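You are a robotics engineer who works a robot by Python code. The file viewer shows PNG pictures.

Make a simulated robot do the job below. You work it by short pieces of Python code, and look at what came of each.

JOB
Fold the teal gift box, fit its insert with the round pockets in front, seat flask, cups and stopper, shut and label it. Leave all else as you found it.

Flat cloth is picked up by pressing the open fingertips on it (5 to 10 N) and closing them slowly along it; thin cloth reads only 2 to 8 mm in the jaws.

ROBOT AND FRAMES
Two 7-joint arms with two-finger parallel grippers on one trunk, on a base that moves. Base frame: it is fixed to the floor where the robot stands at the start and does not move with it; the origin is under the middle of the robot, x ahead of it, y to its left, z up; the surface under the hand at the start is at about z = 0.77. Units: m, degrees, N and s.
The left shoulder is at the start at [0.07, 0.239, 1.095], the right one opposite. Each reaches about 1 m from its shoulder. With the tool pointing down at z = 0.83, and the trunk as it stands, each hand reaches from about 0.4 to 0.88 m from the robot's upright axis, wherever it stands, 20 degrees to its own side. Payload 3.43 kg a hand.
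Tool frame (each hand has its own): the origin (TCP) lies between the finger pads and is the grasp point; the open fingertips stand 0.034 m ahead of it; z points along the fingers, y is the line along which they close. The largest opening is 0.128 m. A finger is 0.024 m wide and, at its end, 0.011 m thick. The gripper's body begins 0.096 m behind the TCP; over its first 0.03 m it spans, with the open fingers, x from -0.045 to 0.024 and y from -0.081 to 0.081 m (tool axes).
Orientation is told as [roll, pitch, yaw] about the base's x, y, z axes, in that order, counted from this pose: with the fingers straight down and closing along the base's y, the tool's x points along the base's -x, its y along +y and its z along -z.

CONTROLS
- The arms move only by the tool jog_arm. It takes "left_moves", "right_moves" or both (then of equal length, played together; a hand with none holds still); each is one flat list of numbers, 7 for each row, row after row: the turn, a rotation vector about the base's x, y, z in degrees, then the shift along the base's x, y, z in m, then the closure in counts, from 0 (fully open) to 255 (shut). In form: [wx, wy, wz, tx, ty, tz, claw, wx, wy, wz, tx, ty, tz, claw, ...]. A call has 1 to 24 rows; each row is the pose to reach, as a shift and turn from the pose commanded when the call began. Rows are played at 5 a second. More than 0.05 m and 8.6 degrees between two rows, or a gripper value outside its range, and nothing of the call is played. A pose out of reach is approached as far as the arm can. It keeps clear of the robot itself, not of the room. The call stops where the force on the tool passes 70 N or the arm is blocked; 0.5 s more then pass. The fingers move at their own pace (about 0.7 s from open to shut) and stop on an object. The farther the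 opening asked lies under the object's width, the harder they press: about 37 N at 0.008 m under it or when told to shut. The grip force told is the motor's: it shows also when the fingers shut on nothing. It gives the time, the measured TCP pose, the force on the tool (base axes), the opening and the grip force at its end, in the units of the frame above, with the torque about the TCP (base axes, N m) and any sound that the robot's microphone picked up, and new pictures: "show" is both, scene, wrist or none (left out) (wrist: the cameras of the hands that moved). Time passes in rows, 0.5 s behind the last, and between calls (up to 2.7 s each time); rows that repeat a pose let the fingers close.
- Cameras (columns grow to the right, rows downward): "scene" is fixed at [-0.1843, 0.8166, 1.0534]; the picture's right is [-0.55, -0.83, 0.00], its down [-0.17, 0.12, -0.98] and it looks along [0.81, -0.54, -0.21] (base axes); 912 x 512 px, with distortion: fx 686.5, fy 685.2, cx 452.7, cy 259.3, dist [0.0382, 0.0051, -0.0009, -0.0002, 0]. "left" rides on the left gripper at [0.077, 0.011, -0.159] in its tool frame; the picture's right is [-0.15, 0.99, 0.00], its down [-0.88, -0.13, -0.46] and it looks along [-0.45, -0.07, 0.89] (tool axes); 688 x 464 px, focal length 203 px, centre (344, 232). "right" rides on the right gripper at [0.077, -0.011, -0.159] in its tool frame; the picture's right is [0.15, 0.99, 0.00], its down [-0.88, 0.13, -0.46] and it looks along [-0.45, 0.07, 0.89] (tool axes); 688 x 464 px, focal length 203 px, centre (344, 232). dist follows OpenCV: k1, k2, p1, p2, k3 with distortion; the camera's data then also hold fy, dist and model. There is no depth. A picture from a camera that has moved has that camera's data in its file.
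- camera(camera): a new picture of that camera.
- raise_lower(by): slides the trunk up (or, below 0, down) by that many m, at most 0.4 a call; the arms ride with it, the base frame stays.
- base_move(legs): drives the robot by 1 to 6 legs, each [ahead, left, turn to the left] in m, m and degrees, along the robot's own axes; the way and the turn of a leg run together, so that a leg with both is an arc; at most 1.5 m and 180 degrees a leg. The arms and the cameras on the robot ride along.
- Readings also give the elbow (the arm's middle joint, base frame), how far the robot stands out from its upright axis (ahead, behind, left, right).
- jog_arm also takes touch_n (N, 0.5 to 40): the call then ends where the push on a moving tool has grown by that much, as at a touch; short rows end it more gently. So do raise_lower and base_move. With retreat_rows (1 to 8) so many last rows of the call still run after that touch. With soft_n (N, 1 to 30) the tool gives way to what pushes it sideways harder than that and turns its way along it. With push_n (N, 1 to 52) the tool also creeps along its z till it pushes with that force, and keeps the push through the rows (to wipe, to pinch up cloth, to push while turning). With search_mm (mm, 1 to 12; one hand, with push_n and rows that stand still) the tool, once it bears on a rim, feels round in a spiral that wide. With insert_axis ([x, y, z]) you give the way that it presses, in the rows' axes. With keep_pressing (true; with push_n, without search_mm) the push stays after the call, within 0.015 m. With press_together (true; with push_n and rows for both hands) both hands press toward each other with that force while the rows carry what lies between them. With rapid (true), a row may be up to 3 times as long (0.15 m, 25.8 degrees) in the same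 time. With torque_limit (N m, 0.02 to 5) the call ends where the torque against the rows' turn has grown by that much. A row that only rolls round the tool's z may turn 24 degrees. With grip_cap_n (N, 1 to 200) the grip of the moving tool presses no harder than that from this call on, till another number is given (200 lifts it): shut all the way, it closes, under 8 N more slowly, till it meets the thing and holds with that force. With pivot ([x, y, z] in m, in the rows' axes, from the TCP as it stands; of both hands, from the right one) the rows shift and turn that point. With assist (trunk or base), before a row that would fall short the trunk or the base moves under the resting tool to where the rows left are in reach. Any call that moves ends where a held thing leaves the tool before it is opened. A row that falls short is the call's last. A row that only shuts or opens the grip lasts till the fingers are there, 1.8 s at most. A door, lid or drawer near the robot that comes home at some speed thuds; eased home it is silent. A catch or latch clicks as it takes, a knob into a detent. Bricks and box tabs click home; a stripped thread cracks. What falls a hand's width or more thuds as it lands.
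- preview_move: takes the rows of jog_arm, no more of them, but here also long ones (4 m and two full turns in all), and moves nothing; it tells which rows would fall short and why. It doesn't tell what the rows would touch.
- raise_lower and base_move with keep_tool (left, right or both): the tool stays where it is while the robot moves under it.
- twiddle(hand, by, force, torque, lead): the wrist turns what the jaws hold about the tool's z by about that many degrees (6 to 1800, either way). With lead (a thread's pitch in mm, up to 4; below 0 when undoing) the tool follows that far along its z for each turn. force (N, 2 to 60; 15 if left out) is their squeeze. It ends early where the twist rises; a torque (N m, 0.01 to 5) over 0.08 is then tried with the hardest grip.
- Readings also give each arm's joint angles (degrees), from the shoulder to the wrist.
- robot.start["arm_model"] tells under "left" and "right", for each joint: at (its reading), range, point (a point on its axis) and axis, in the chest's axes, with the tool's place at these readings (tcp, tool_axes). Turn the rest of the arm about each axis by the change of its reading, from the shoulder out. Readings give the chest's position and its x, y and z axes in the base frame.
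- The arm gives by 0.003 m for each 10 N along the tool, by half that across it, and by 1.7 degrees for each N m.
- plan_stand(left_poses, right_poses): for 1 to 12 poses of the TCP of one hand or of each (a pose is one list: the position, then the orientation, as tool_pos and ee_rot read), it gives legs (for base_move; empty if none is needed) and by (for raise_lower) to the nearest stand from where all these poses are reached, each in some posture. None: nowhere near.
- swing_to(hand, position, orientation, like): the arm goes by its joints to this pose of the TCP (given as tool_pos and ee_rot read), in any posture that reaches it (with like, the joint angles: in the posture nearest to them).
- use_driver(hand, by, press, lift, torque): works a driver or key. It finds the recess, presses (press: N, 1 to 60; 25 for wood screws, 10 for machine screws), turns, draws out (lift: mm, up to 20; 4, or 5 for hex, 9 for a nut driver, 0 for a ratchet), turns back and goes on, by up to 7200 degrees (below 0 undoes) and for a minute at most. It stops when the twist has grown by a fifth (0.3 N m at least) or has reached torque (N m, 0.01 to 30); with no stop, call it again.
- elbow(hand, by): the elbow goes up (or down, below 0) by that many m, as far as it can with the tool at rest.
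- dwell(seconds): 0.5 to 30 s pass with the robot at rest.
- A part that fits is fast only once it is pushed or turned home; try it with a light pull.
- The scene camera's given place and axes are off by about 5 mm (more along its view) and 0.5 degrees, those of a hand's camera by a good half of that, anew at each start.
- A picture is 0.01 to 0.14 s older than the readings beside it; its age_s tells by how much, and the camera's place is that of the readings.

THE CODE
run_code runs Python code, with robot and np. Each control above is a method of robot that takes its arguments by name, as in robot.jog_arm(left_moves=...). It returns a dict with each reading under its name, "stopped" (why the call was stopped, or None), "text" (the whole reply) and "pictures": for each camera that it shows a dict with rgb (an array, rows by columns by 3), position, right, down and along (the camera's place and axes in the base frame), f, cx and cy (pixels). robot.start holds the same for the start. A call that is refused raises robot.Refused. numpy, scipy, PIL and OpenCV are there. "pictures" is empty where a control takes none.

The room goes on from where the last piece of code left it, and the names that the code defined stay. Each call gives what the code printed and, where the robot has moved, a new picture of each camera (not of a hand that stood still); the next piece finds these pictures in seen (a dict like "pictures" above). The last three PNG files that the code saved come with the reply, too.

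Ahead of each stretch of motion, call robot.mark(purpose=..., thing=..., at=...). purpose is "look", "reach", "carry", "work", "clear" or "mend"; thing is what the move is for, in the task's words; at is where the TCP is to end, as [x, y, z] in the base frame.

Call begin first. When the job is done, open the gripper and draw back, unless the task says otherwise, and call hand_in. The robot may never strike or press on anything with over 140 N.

Request:
begin()

```text
The code runs in /workdir/runs/start0.
time_s: 0.0
left_tool_pos: [0.5536, 0.2382, 0.9823]
left_ee_rot: [0.0, 0.1, -0.1]
left_wrist_force: [-0.6, -0.8, -0.5]
left_wrist_torque: [0.0, -0.02, 0.01]
left_gripper_width: 0.1279
left_grasp_force: 0.1
left_joint angles: [89.9, 44.3, -69.1, 110.6, -82.7, 109.4, -112.5]
left_elbow: [0.3992, 0.5195, 1.1075]
right_tool_pos: [0.6314, -0.2248, 0.918]
right_ee_rot: [0.0, 0.2, 0.0]
right_wrist_force: [0.2, 0.6, -0.3]
right_wrist_torque: [-0.01, -0.01, 0.02]
right_gripper_width: 0.128
right_grasp_force: 0.1
right_joint angles: [80.6, 37.3, -65.9, 97.0, -95.7, 109.0, -122.9]
right_elbow: [0.4238, -0.4759, 1.0531]
trunk travel left (down, up): [-0.575, 0.365]
robot x, y, heading: [0.0022, -0.0023, -0.1]
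stands out: [0.686, 0.299, 0.597, 0.56]
chest position: [0.0042, 0.0002, 1.0951]
chest axes: [[1.0, 0.0, -0.0044], [0.0, 1.0, -0.0001], [0.0044, 0.0001, 1.0]]
at 0 s; pictures: scene, right, left
```

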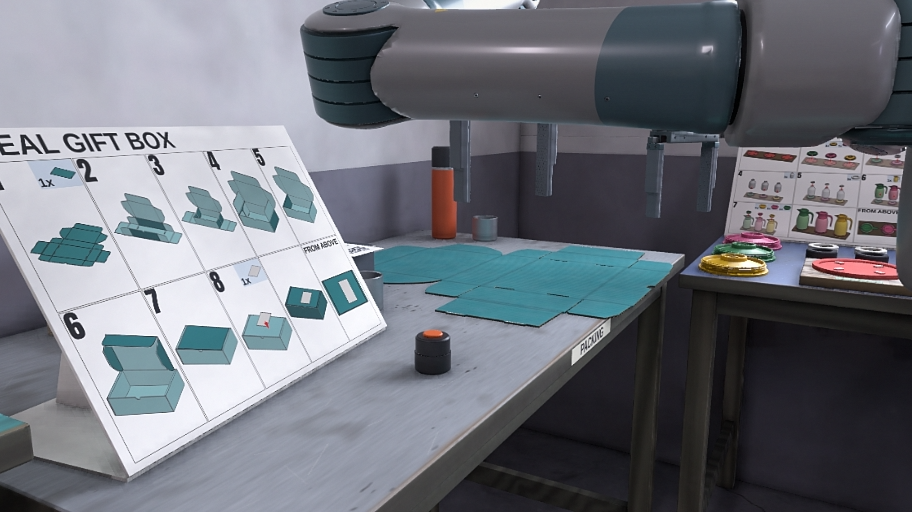

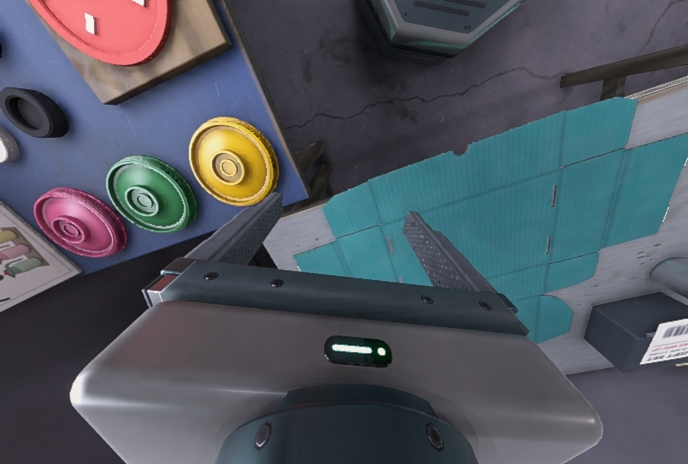

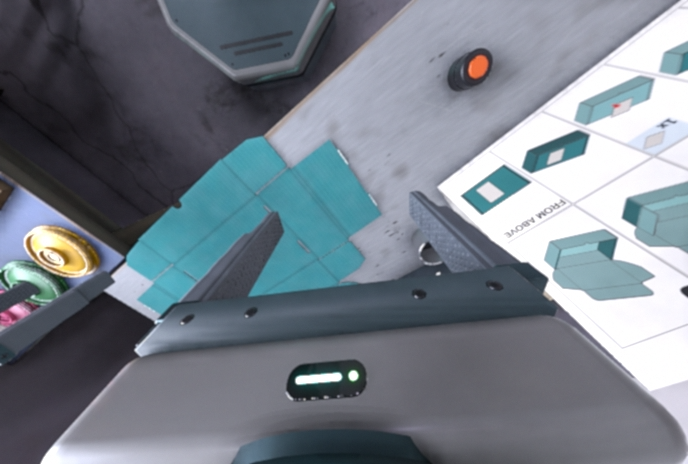

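```python
import numpy as np, cv2, json
from PIL import Image
print(robot.start.keys())
for k,v in robot.start['pictures'].items():
    print(k,{a:(b if a!='rgb' else b.shape) for a,b in v.items()})
print(robot.start['arm_model'])
print(robot.start['text'])
S=robot.start['pictures']
def save(img,name,scale=1,box=None):
    if box: img=img[box[1]:box[3],box[0]:box[2]]
    if scale!=1: img=cv2.resize(img,None,fx=scale,fy=scale,interpolation=cv2.INTER_CUBIC)
    Image.fromarray(img).save(name)
save(S['scene']['rgb'],'a.png',3.5,(0,120,400,490))
save(S['scene']['rgb'],'b.png',4,(330,130,730,390))
save(S['right']['rgb'],'c.png',3,(280,60,688,400))
```

```text
dict_keys(['stopped', 'text', 'time_s', 'left_tool_pos', 'left_ee_rot', 'left_wrist_force', 'left_wrist_torque', 'left_gripper_width', 'left_grasp_force', 'left_joint angles', 'left_elbow', 'right_tool_pos', 'right_ee_rot', 'right_wrist_force', 'right_wrist_torque', 'right_gripper_width', 'right_grasp_force', 'right_joint angles', 'right_elbow', 'trunk travel left (down, up)', 'robot x, y, heading', 'stands out', 'chest position', 'chest axes', 'pictures', 'arm_model'])
scene {'position': array([-0.1843,  0.8166,  1.0534]), 'right': array([-0.5536, -0.8328,  0.    ]), 'down': array([-0.1736,  0.1154, -0.978 ]), 'along': array([ 0.8145, -0.5415, -0.2085]), 'f': 686.5, 'cx': 452.7, 'cy': 259.3, 'fy': 685.2, 'dist': array([ 0.0382,  0.0051, -0.0009, -0.0002,  0.    ]), 'model': 'radial', 'age_s': 0.044, 'rgb': (512, 912, 3)}
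right {'position': array([ 0.5536, -0.2356,  1.0775]), 'right': array([-0.147 ,  0.9891, -0.0021]), 'down': array([0.881 , 0.132 , 0.4543]), 'along': array([ 0.4496,  0.0649, -0.8909]), 'f': 203.3, 'cx': 344.0, 'cy': 232.0, 'age_s': 0.025, 'rgb': (464, 688, 3)}
left {'position': array([0.4774, 0.2494, 1.1428]), 'right': array([0.1462, 0.9892, 0.0015]), 'down': array([ 0.8808, -0.1309,  0.455 ]), 'along': array([ 0.4503, -0.0652, -0.8905]), 'f': 203.3, 'cx': 344.0, 'cy': 232.0, 'age_s': 0.04, 'rgb': (464, 688, 3)}
{'left': {'at': [89.86, 44.32, -69.11, 110.59, -82.68, 109.38, -112.49], 'range': [[-66.0, 170.0], [-23.0, 147.0], [-147.0, 147.0], [2.0, 144.0], [-164.0, 164.0], [-115.0, 115.0], [-172.0, 172.0]], 'point': [[0.0652, 0.1631, 0.0007], [0.0652, 0.2393, 0.0007], [0.1571, 0.3291, 0.0009], [0.3929, 0.5168, 0.013], [0.4609, 0.4366, 0.0532], [0.543, 0.2371, 0.1297], [0.5435, 0.2371, 0.0747]], 'axis': [[0.0, -1.0, -0.0001], [-0.002, -0.0001, 1.0], [-0.7154, -0.6987, -0.0015], [0.251, -0.255, -0.9338], [-0.3588, 0.8715, -0.3344], [0.9237, 0.383, 0.0072], [-0.0077, -0.0002, 1.0]], 'slides': [False, False, False, False, False, False, False], 'tcp': [0.5449, 0.2372, -0.1063], 'tool_axes': [[-1.0, -0.0006, -0.0077], [-0.0006, 1.0, 0.0002], [0.0077, 0.0002, -1.0]]}, 'right': {'at': [80.64, 37.32, -65.85, 96.97, -95.66, 108.99, -122.91], 'range': [[-66.0, 170.0], [-23.0, 147.0], [-147.0, 147.0], [2.0, 144.0], [-164.0, 164.0], [-115.0, 115.0], [-172.0, 172.0]], 'point': [[0.0652, -0.1634, 0.0006], [0.0652, -0.2396, 0.0006], [0.1661, -0.3175, -0.0156], [0.4215, -0.4756, -0.043], [0.5044, -0.4069, -0.0104], [0.6214, -0.2252, 0.065], [0.6219, -0.2252, 0.01]], 'axis': [[0.0, -1.0, -0.0001], [-0.1583, 0.0001, -0.9874], [0.7853, -0.6062, -0.126], [-0.1004, -0.3255, 0.9402], [0.5112,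 0.7938, 0.3294], [-0.8395, 0.5433, -0.0066], [0.0078, 0.0, -1.0]], 'slides': [False, False, False, False, False, False, False], 'tcp': [0.6233, -0.2252, -0.171], 'tool_axes': [[-1.0, 0.0, -0.0078], [0.0, 1.0, 0.0], [0.0078, 0.0, -1.0]]}}
time_s: 0.0
left_tool_pos: [0.5536, 0.2382, 0.9823]
left_ee_rot: [0.0, 0.1, -0.1]
left_wrist_force: [-0.6, -0.8, -0.5]
left_wrist_torque: [0.0, -0.02, 0.01]
left_gripper_width: 0.1279
left_grasp_force: 0.1
left_joint angles: [89.9, 44.3, -69.1, 110.6, -82.7, 109.4, -112.5]
left_elbow: [0.3992, 0.5195, 1.1075]
right_tool_pos: [0.6314, -0.2248, 0.918]
right_ee_rot: [0.0, 0.2, 0.0]
right_wrist_force: [0.2, 0.6, -0.3]
right_wrist_torque: [-0.01, -0.01, 0.02]
right_gripper_width: 0.128
right_grasp_force: 0.1
right_joint angles: [80.6, 37.3, -65.9, 97.0, -95.7, 109.0, -122.9]
right_elbow: [0.4238, -0.4759, 1.0531]
trunk travel left (down, up): [-0.575, 0.365]
robot x, y, heading: [0.0022, -0.0023, -0.1]
stands out: [0.686, 0.299, 0.597, 0.56]
chest position: [0.0042, 0.0002, 1.0951]
chest axes: [[1.0, 0.0, -0.0044], [0.0, 1.0, -0.0001], [0.0044, 0.0001, 1.0]]
at 0 s; pictures: a.png, b.png, c.png
```

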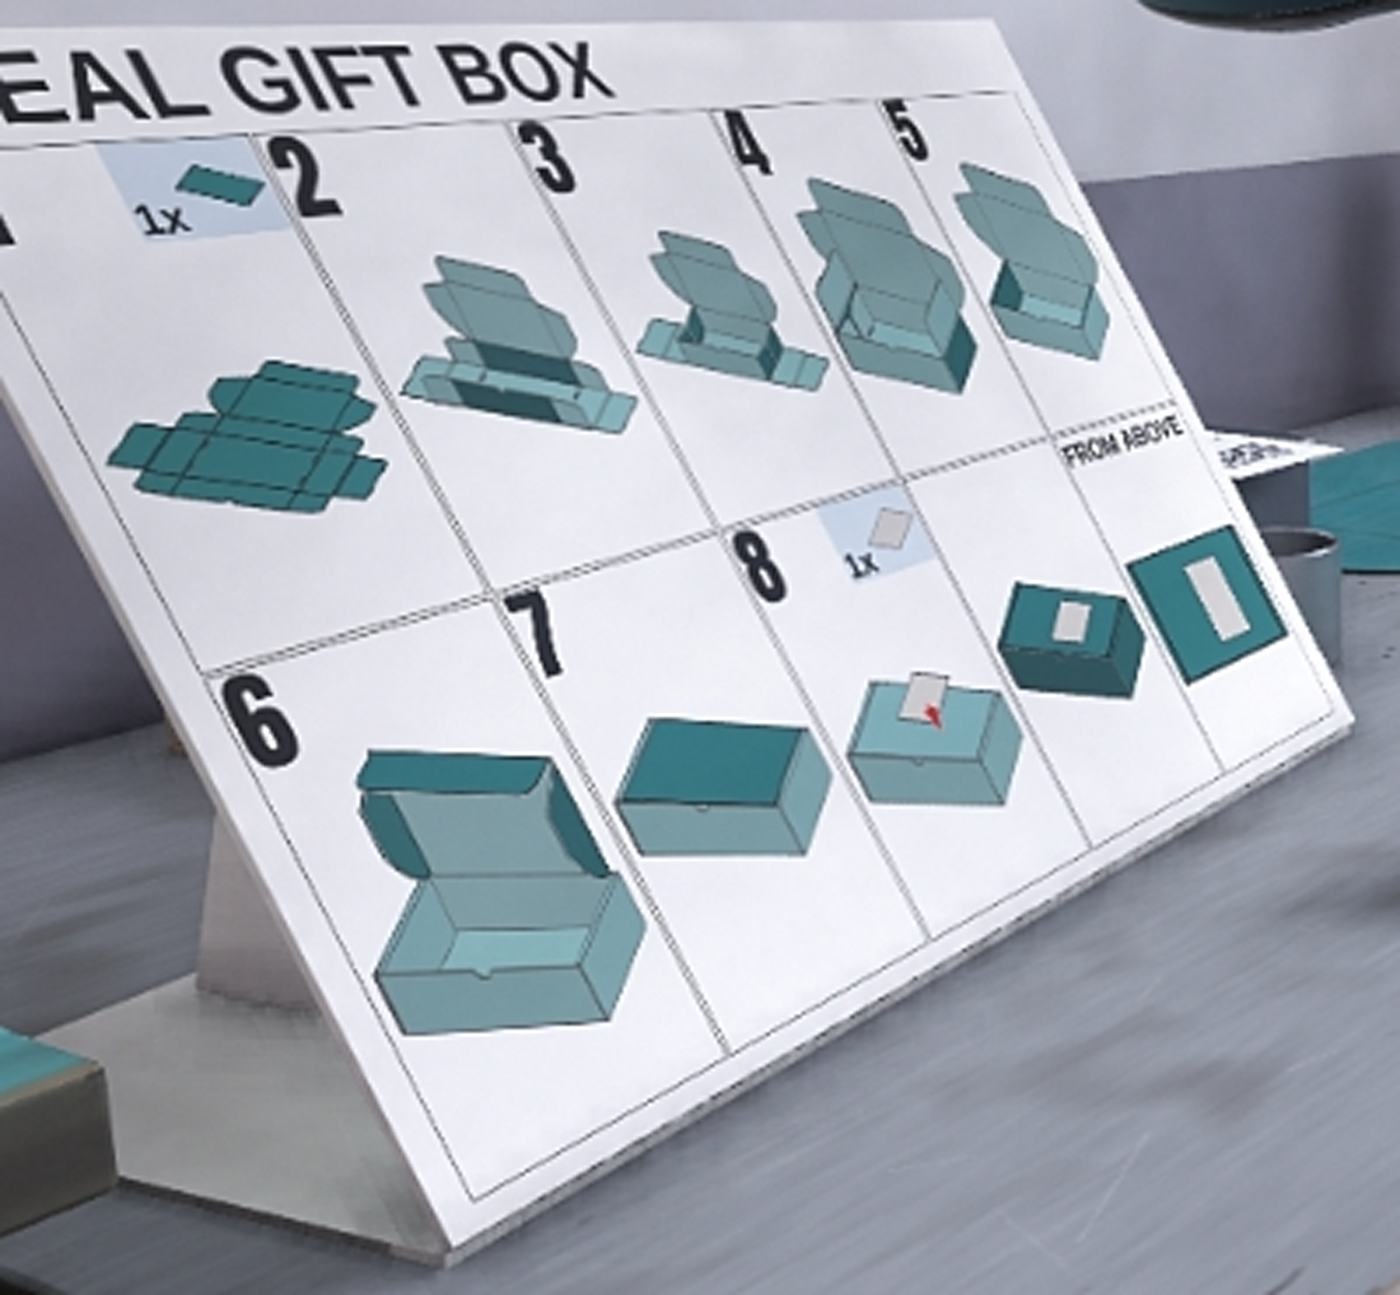

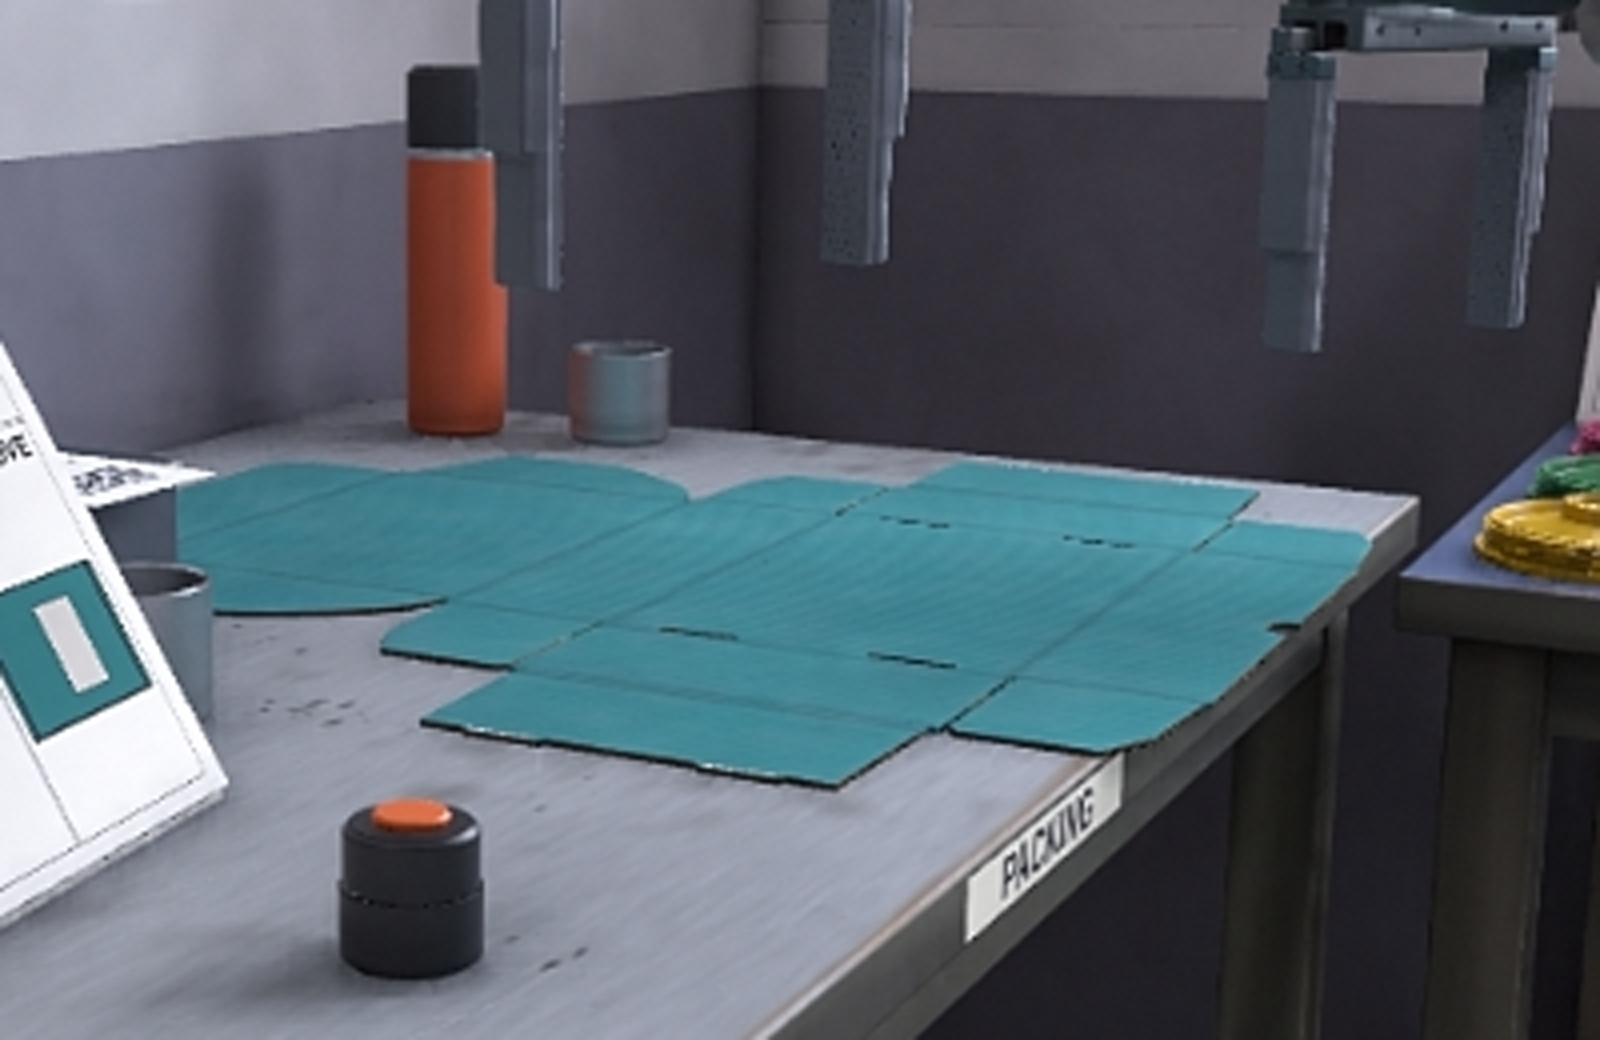

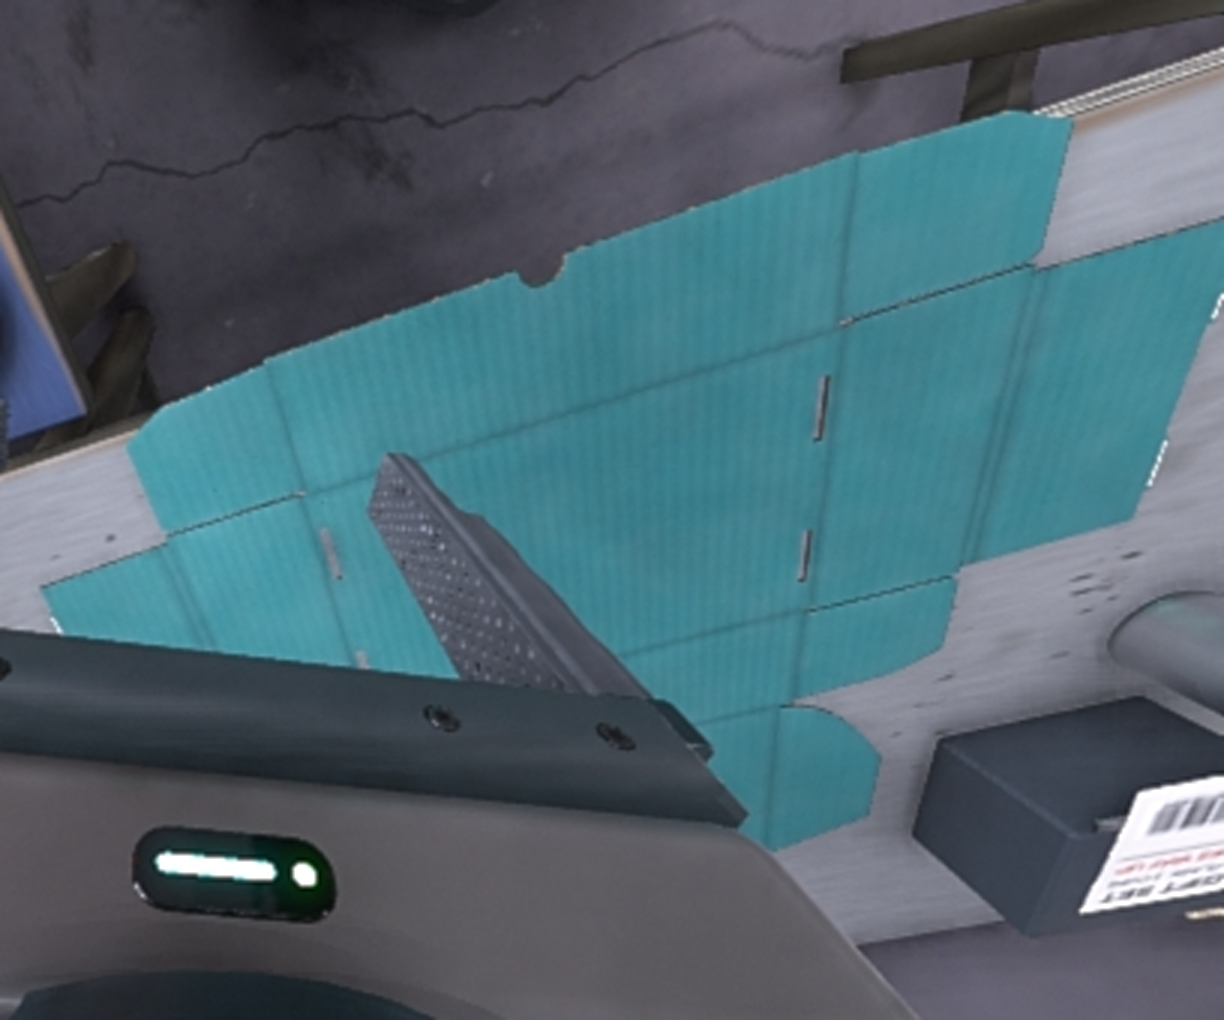

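```python
def proj(c,P):
    P=np.asarray(P,float); d=P-c['position']
    x=d@c['right']; y=d@c['down']; z=d@c['along']
    x=x/z; y=y/z
    if 'dist' in c and c['dist'] is not None:
        k1,k2,p1,p2,k3=c['dist']; r2=x*x+y*y
        f=1+k1*r2+k2*r2**2+k3*r2**3
        x,y=x*f+2*p1*x*y+p2*(r2+2*x*x), y*f+p1*(r2+2*y*y)+2*p2*x*y
    u=c['f']*x+c['cx']; v=c.get('fy',c['f'])*y+c['cy']
    u=np.where(z>0,u,-1e4)
    return np.stack([u,v],-1)
def ray(c,u,v):
    x=(u-c['cx'])/c['f']; y=(v-c['cy'])/c.get('fy',c['f'])
    if 'dist' in c and c['dist'] is not None:
        K=np.eye(3); p=cv2.undistortPoints(np.array([[[x,y]]],float),K,np.array(c['dist']))[0,0]; x,y=p
    d=c['along']+x*c['right']+y*c['down']
    return d/np.linalg.norm(d)
def onz(c,u,v,z):
    d=ray(c,u,v); t=(z-c['position'][2])/d[2]; return c['position']+t*d
def tri(*obs):
    A=np.zeros((3,3)); b=np.zeros(3)
    for c,u,v in obs:
        d=ray(c,u,v); M=np.eye(3)-np.outer(d,d); A+=M; b+=M@c['position']
    p=np.linalg.solve(A,b)
    return p,[np.round(proj(c,p)-[u,v],1) for c,u,v in obs]
def ortho(c,z,xr,yr,res=0.001,grid=0.05):
    xs=np.arange(xr[1],xr[0],-res); ys=np.arange(yr[1],yr[0],-res)
    X,Y=np.meshgrid(xs,ys,indexing='ij')
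    uv=proj(c,np.stack([X,Y,np.full_like(X,z)],-1)).astype(np.float32)
    im=cv2.remap(c['rgb'],uv[...,0],uv[...,1],cv2.INTER_CUBIC)
    if grid:
        ov=im.copy()
        for x in np.arange(np.ceil(xr[0]/grid)*grid,xr[1],grid):
            r=int(round((xr[1]-x)/res)); cv2.line(ov,(0,r),(im.shape[1],r),(255,255,0),1)
        for y in np.arange(np.ceil(yr[0]/grid)*grid,yr[1],grid):
            r=int(round((yr[1]-y)/res)); cv2.line(ov,(r,0),(r,im.shape[0]),(255,255,0),1)
        im=cv2.addWeighted(im,0.75,ov,0.25,0)
        for x in np.arange(np.ceil(xr[0]/grid)*grid,xr[1],grid):
            r=int(round((xr[1]-x)/res)); cv2.putText(im,'%.2f'%x,(2,r-2),0,0.4,(255,0,0),1)
        for y in np.arange(np.ceil(yr[0]/grid)*grid,yr[1],grid):
            r=int(round((yr[1]-y)/res)); cv2.putText(im,'%.2f'%y,(r+1,12),0,0.4,(255,0,0),1)
    return im
for n,k in zip('abc',['scene','right','left']):
    save(ortho(S[k],0.77,(0.1,1.35),(-0.75,0.85),0.00125,0.1),n+'.png')
```

```text
at 0 s; pictures: a.png, b.png, c.png
```

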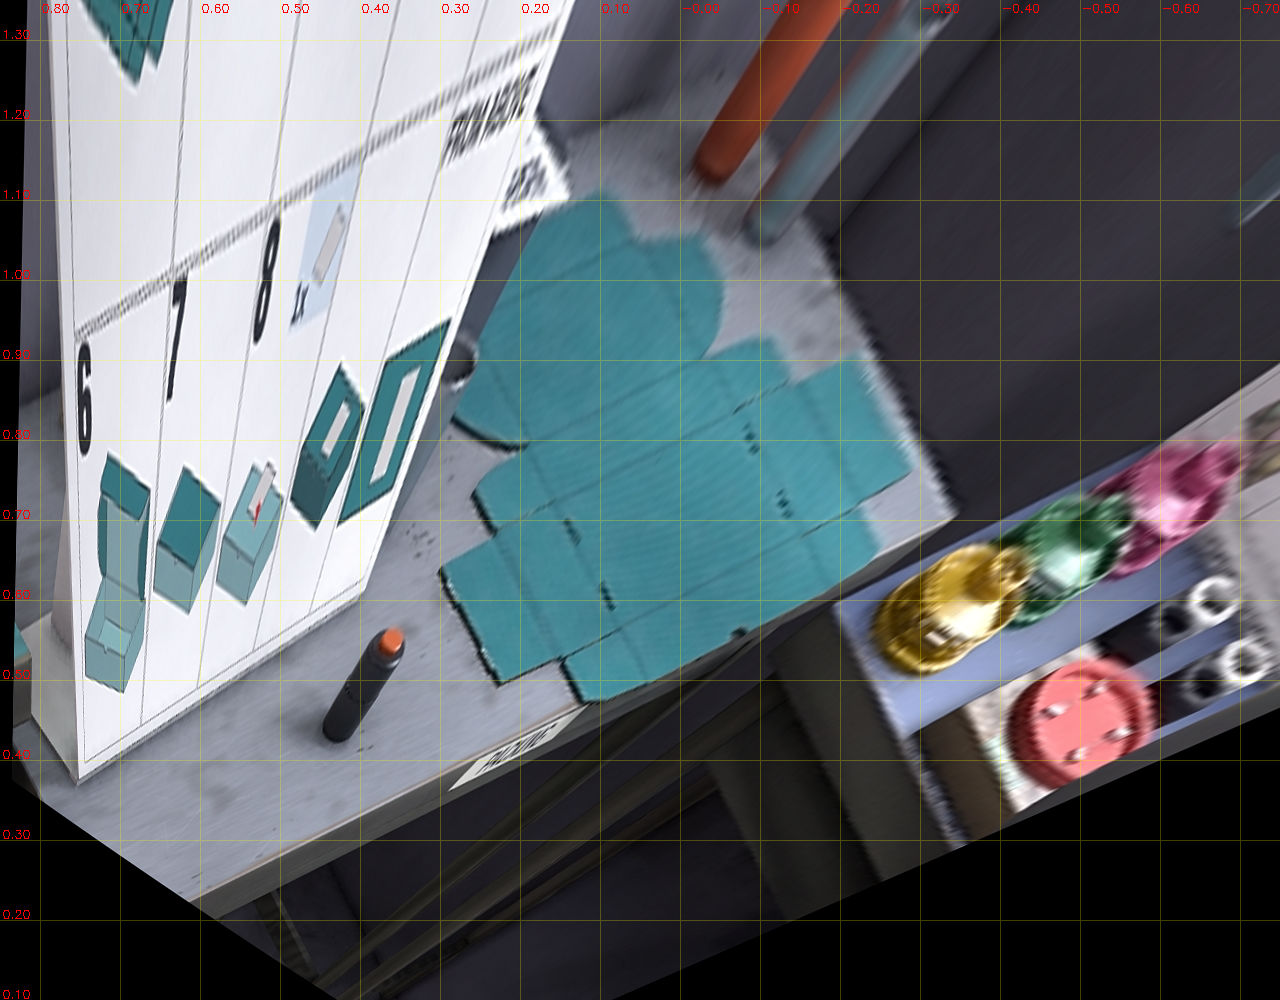

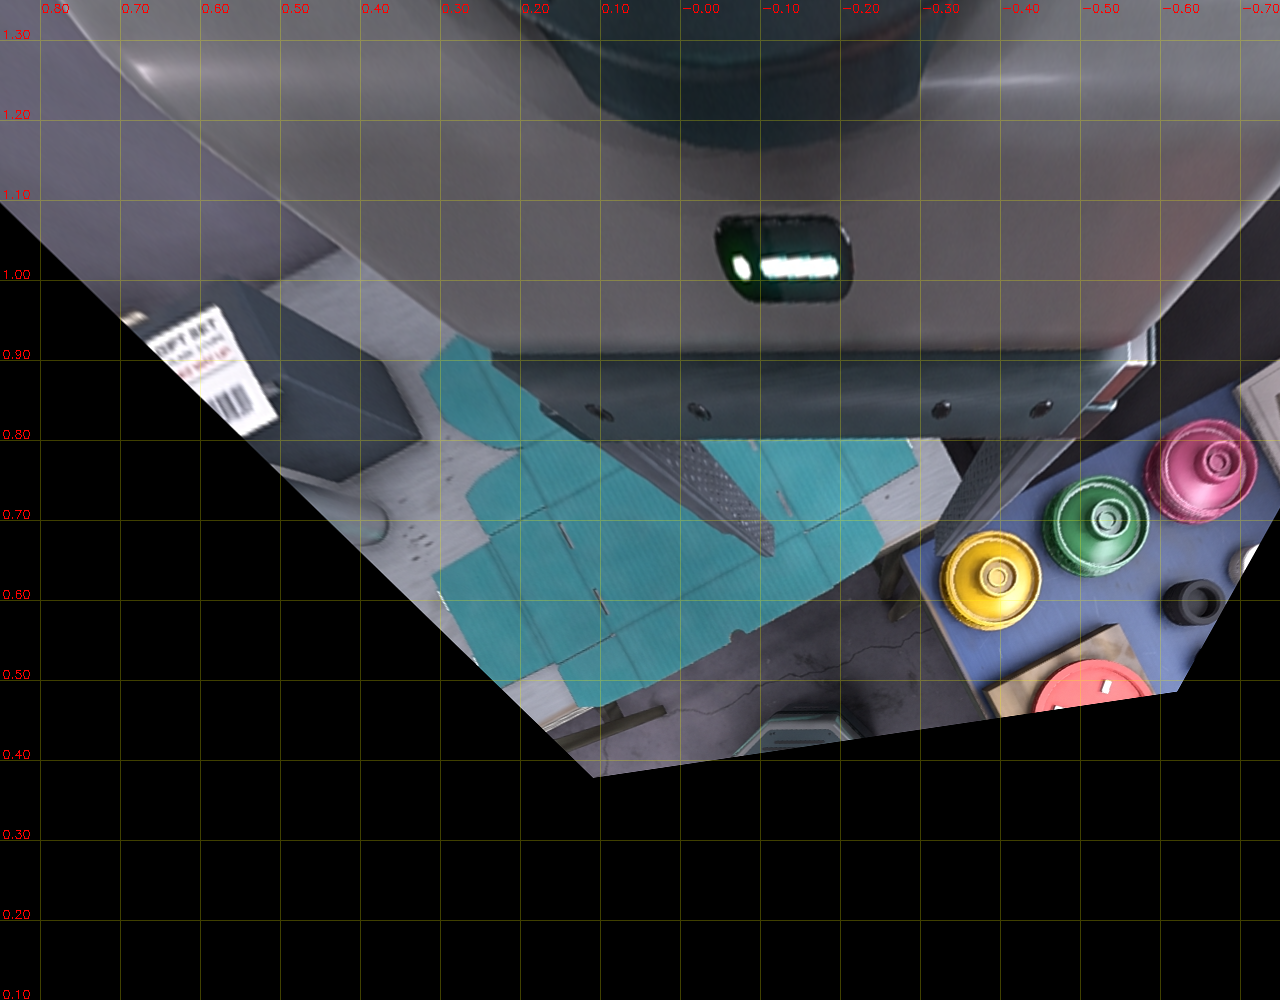

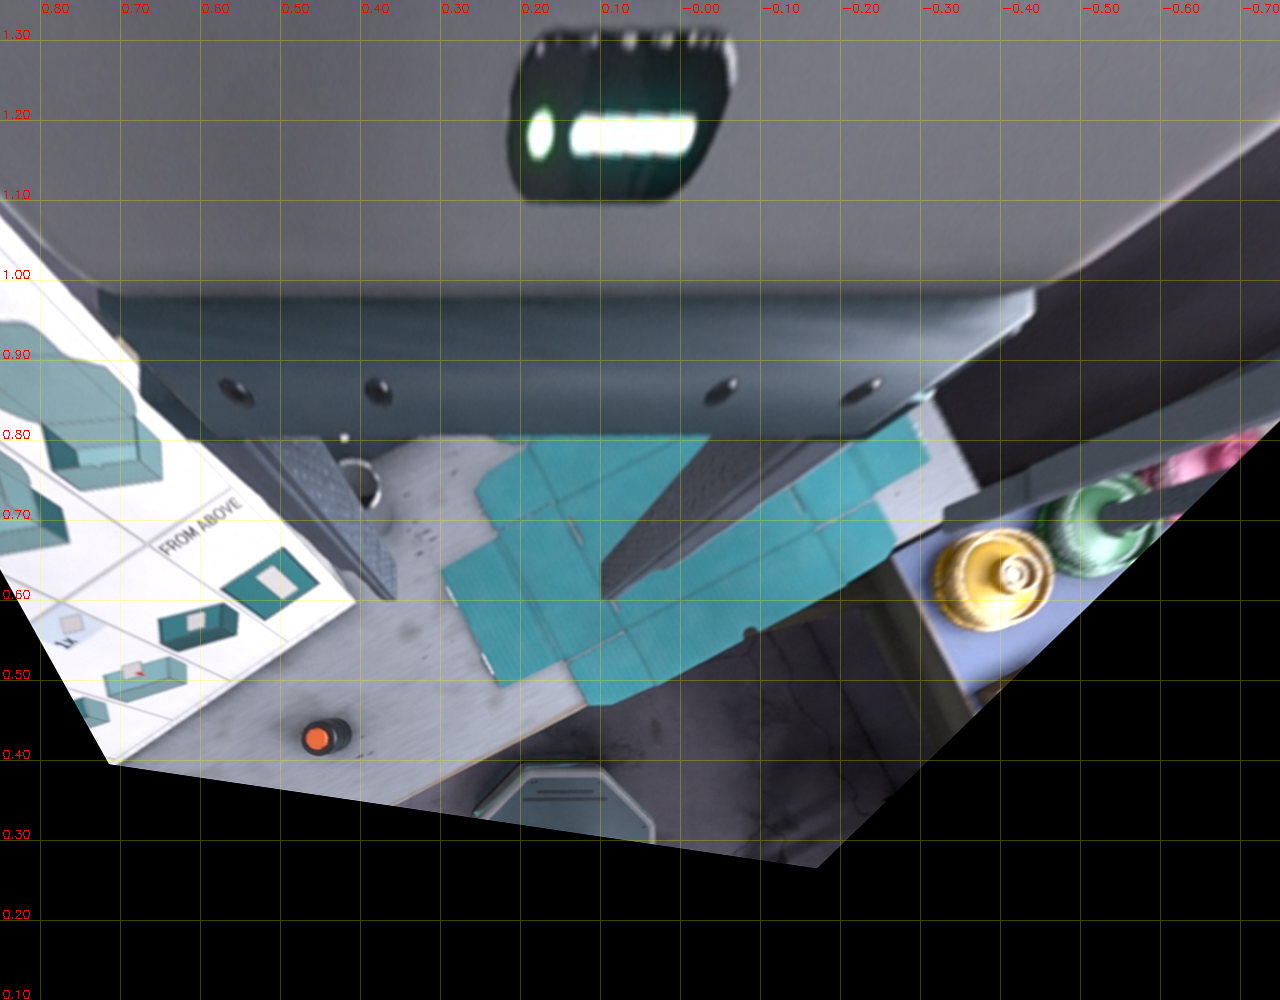

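```python
sc,rc,lc=S['scene'],S['right'],S['left']
def fb(u,v): return (u/4+330-0.375,v/4+130-0.375)
def fc(u,v): return (u/3+280-1/3,v/3+60-1/3)
pts={'FL':((1015,678),(842,324)),'FR':((1192,552),(303,493)),'BL':((605,624),(806,611)),'inL_back':((422,720),(1135,520)),'inR_front':((1258,490),(41,586)),'notch':((1270,628),(537,287)),'earFL':((1110,750),(1072,122))}
for k,(a,b) in pts.items():
    p,e=tri((sc,*fb(*a)),(rc,*fc(*b))); print(k,p.round(4),e, onz(rc,*fc(*b),0.773).round(4))
save(S['scene']['rgb'],'a.png',6,(0,300,200,512))
save(S['right']['rgb'],'b.png',8,(560,230,688,400))
save(S['left']['rgb'],'c.png',3,(380,0,688,400))
```

```text
FL [0.5577 0.0812 0.772 ] [array([-0.1, -0. ]), array([-0.1, -0.1])] [0.5578 0.0803 0.773 ]
FR [ 0.6848 -0.1552  0.7687] [array([-0.3, -0.2]), array([-0.2, -0.4])] [ 0.6837 -0.1559  0.773 ]
BL [0.7149 0.1631 0.7725] [array([-0.3, -0.5]), array([-0.4, -0.5])] [0.7155 0.1638 0.773 ]
inL_back [0.6305 0.3059 0.7739] [array([-0.1, -0.2]), array([-0.3, -0.2])] [0.6311 0.3083 0.773 ]
inR_front [ 0.7691 -0.2973  0.7682] [array([-0.2, -0.1]), array([-0.1, -0.3])] [ 0.7662 -0.2961  0.773 ]
notch [ 0.5635 -0.0697  0.7694] [array([-0.1, -0. ]), array([-0.1, -0.1])] [ 0.5635 -0.0715  0.773 ]
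earFL [0.4679 0.1237 0.7731] [array([-0.4, -0.2]), array([-0.3, -0.5])] [0.4683 0.1245 0.773 ]
at 0 s; pictures: a.png, b.png, c.png
```

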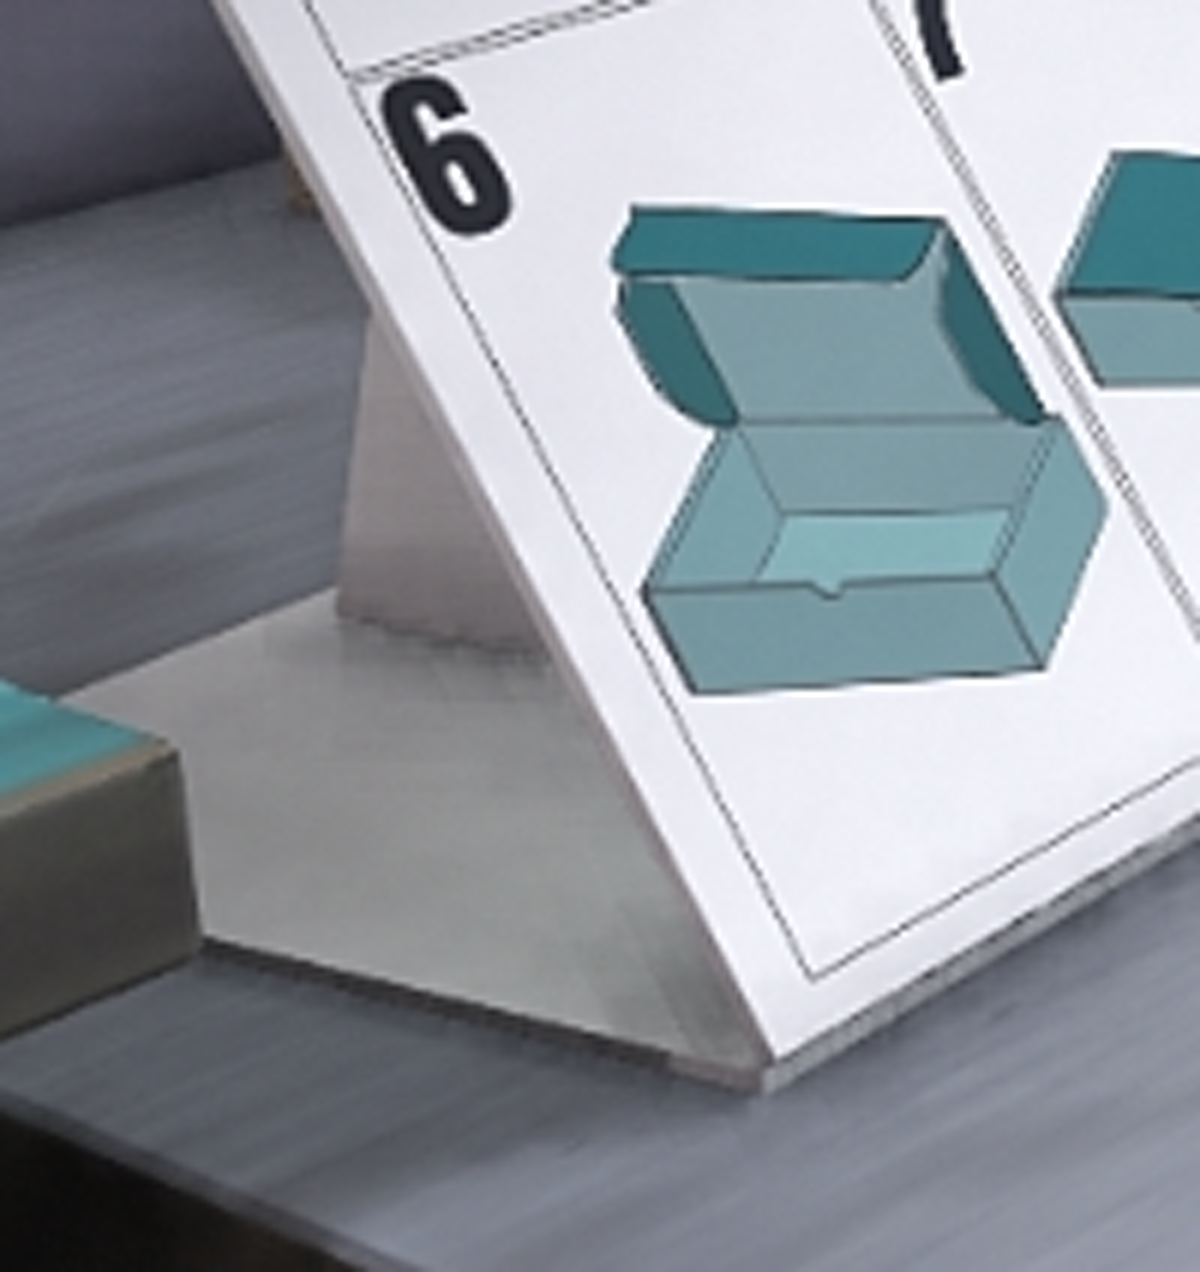

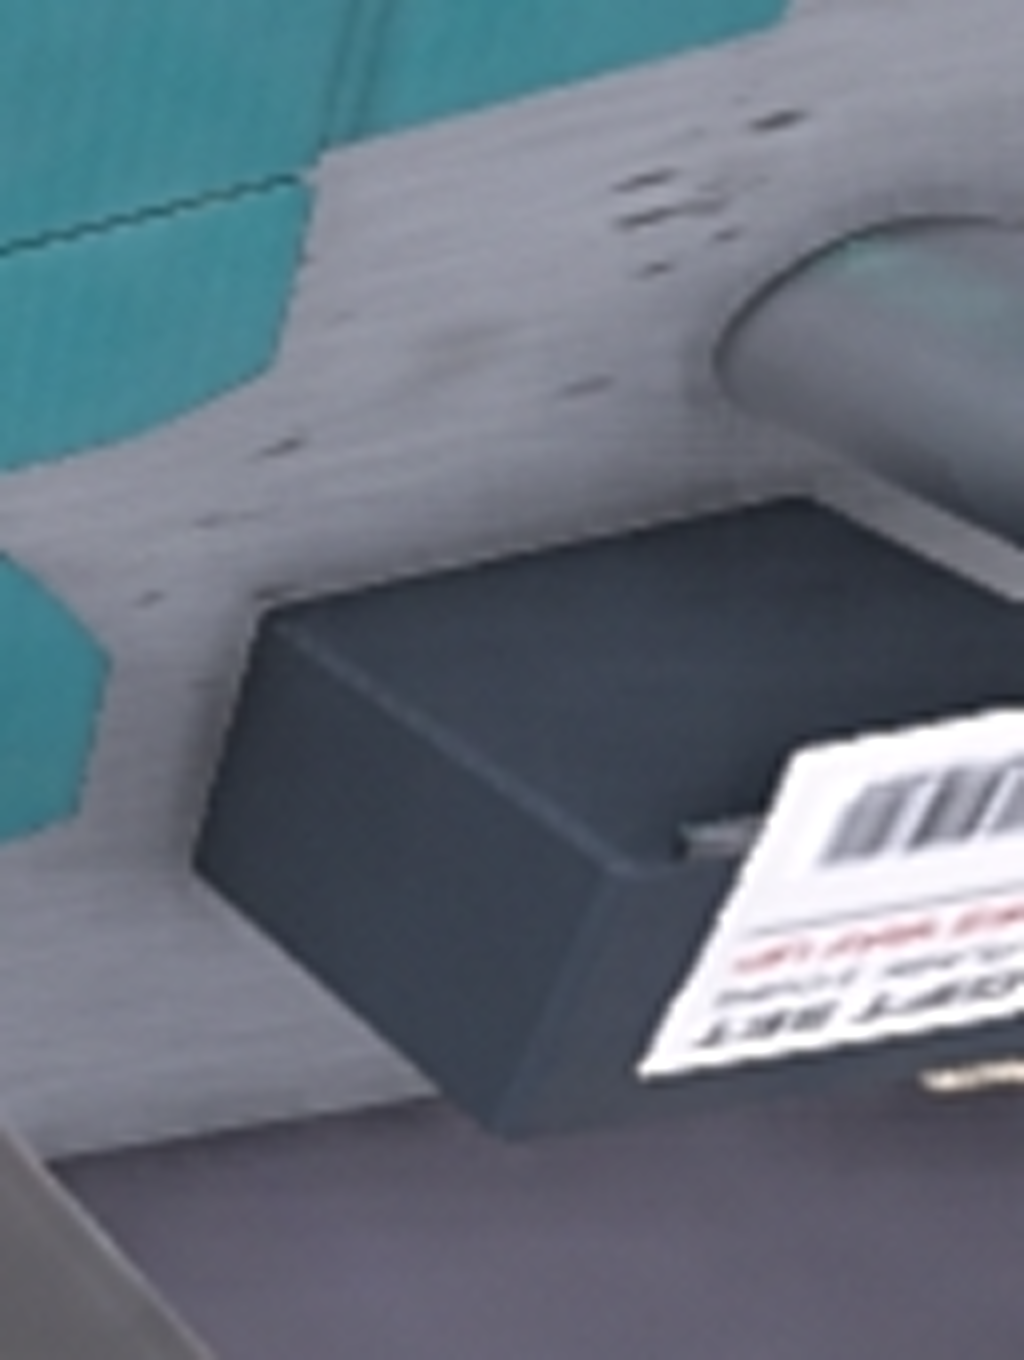

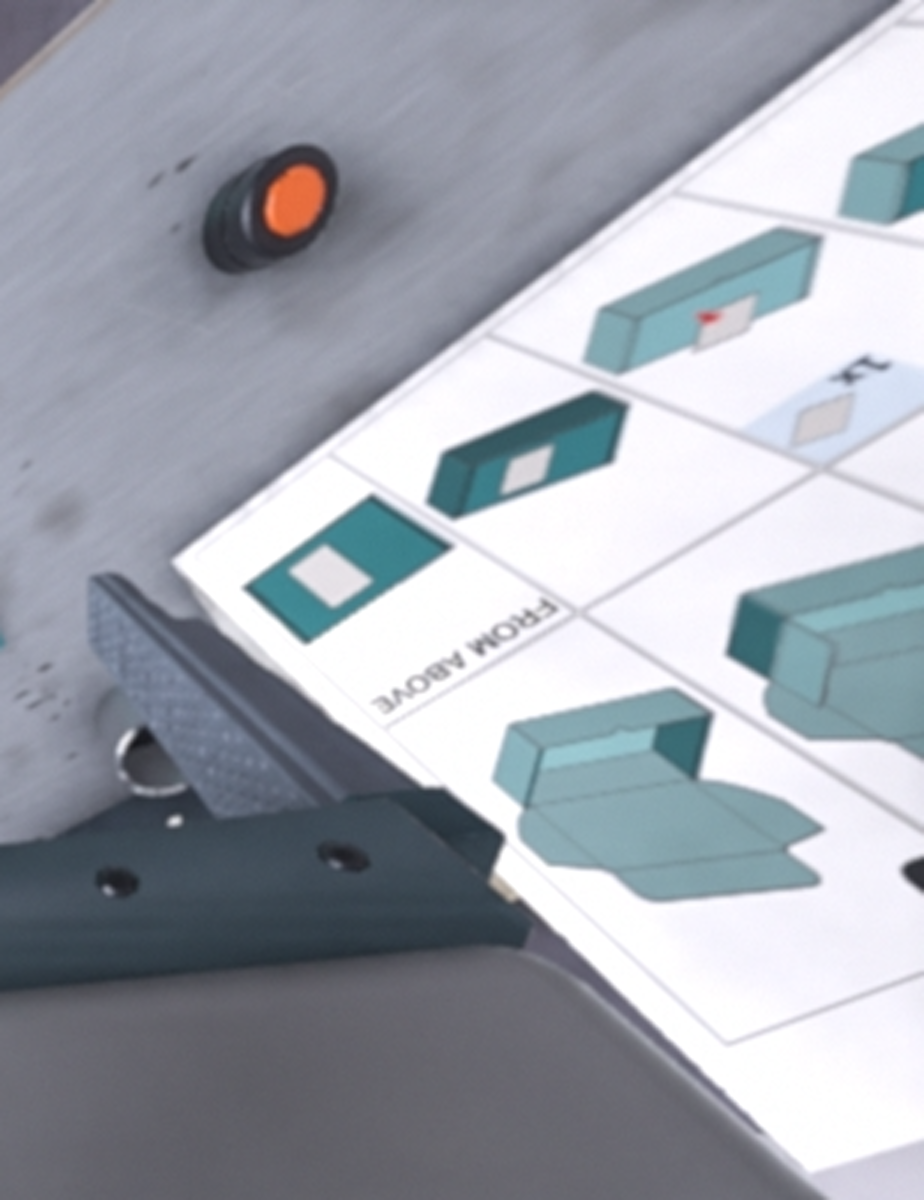

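```python
TH=np.radians(27.9)
O=np.array([0.6998,0.0040,0.0])
def Rz(a): c,s=np.cos(a),np.sin(a); return np.array([[c,-s,0],[s,c,0],[0,0,1]])
RT=Rz(TH)
def T2W(p): return np.asarray(p,float)@RT.T+O
def W2T(p): return (np.asarray(p,float)-O)@RT
def camT(c):
    d=dict(c); d['position']=W2T(c['position'])
    for k in ('right','down','along'): d[k]=np.asarray(c[k])@RT
    return d
for n,k in zip('abc',['scene','right','left']):
    save(ortho(camT(S[k]),0.772,(-0.25,0.5),(-0.42,0.5),0.0006,0.05),n+'.png')
print(W2T([0,0,0]))
```

```text
[-0.62033091  0.32392222  0.        ]
at 0 s; pictures: a.png, b.png, c.png
```

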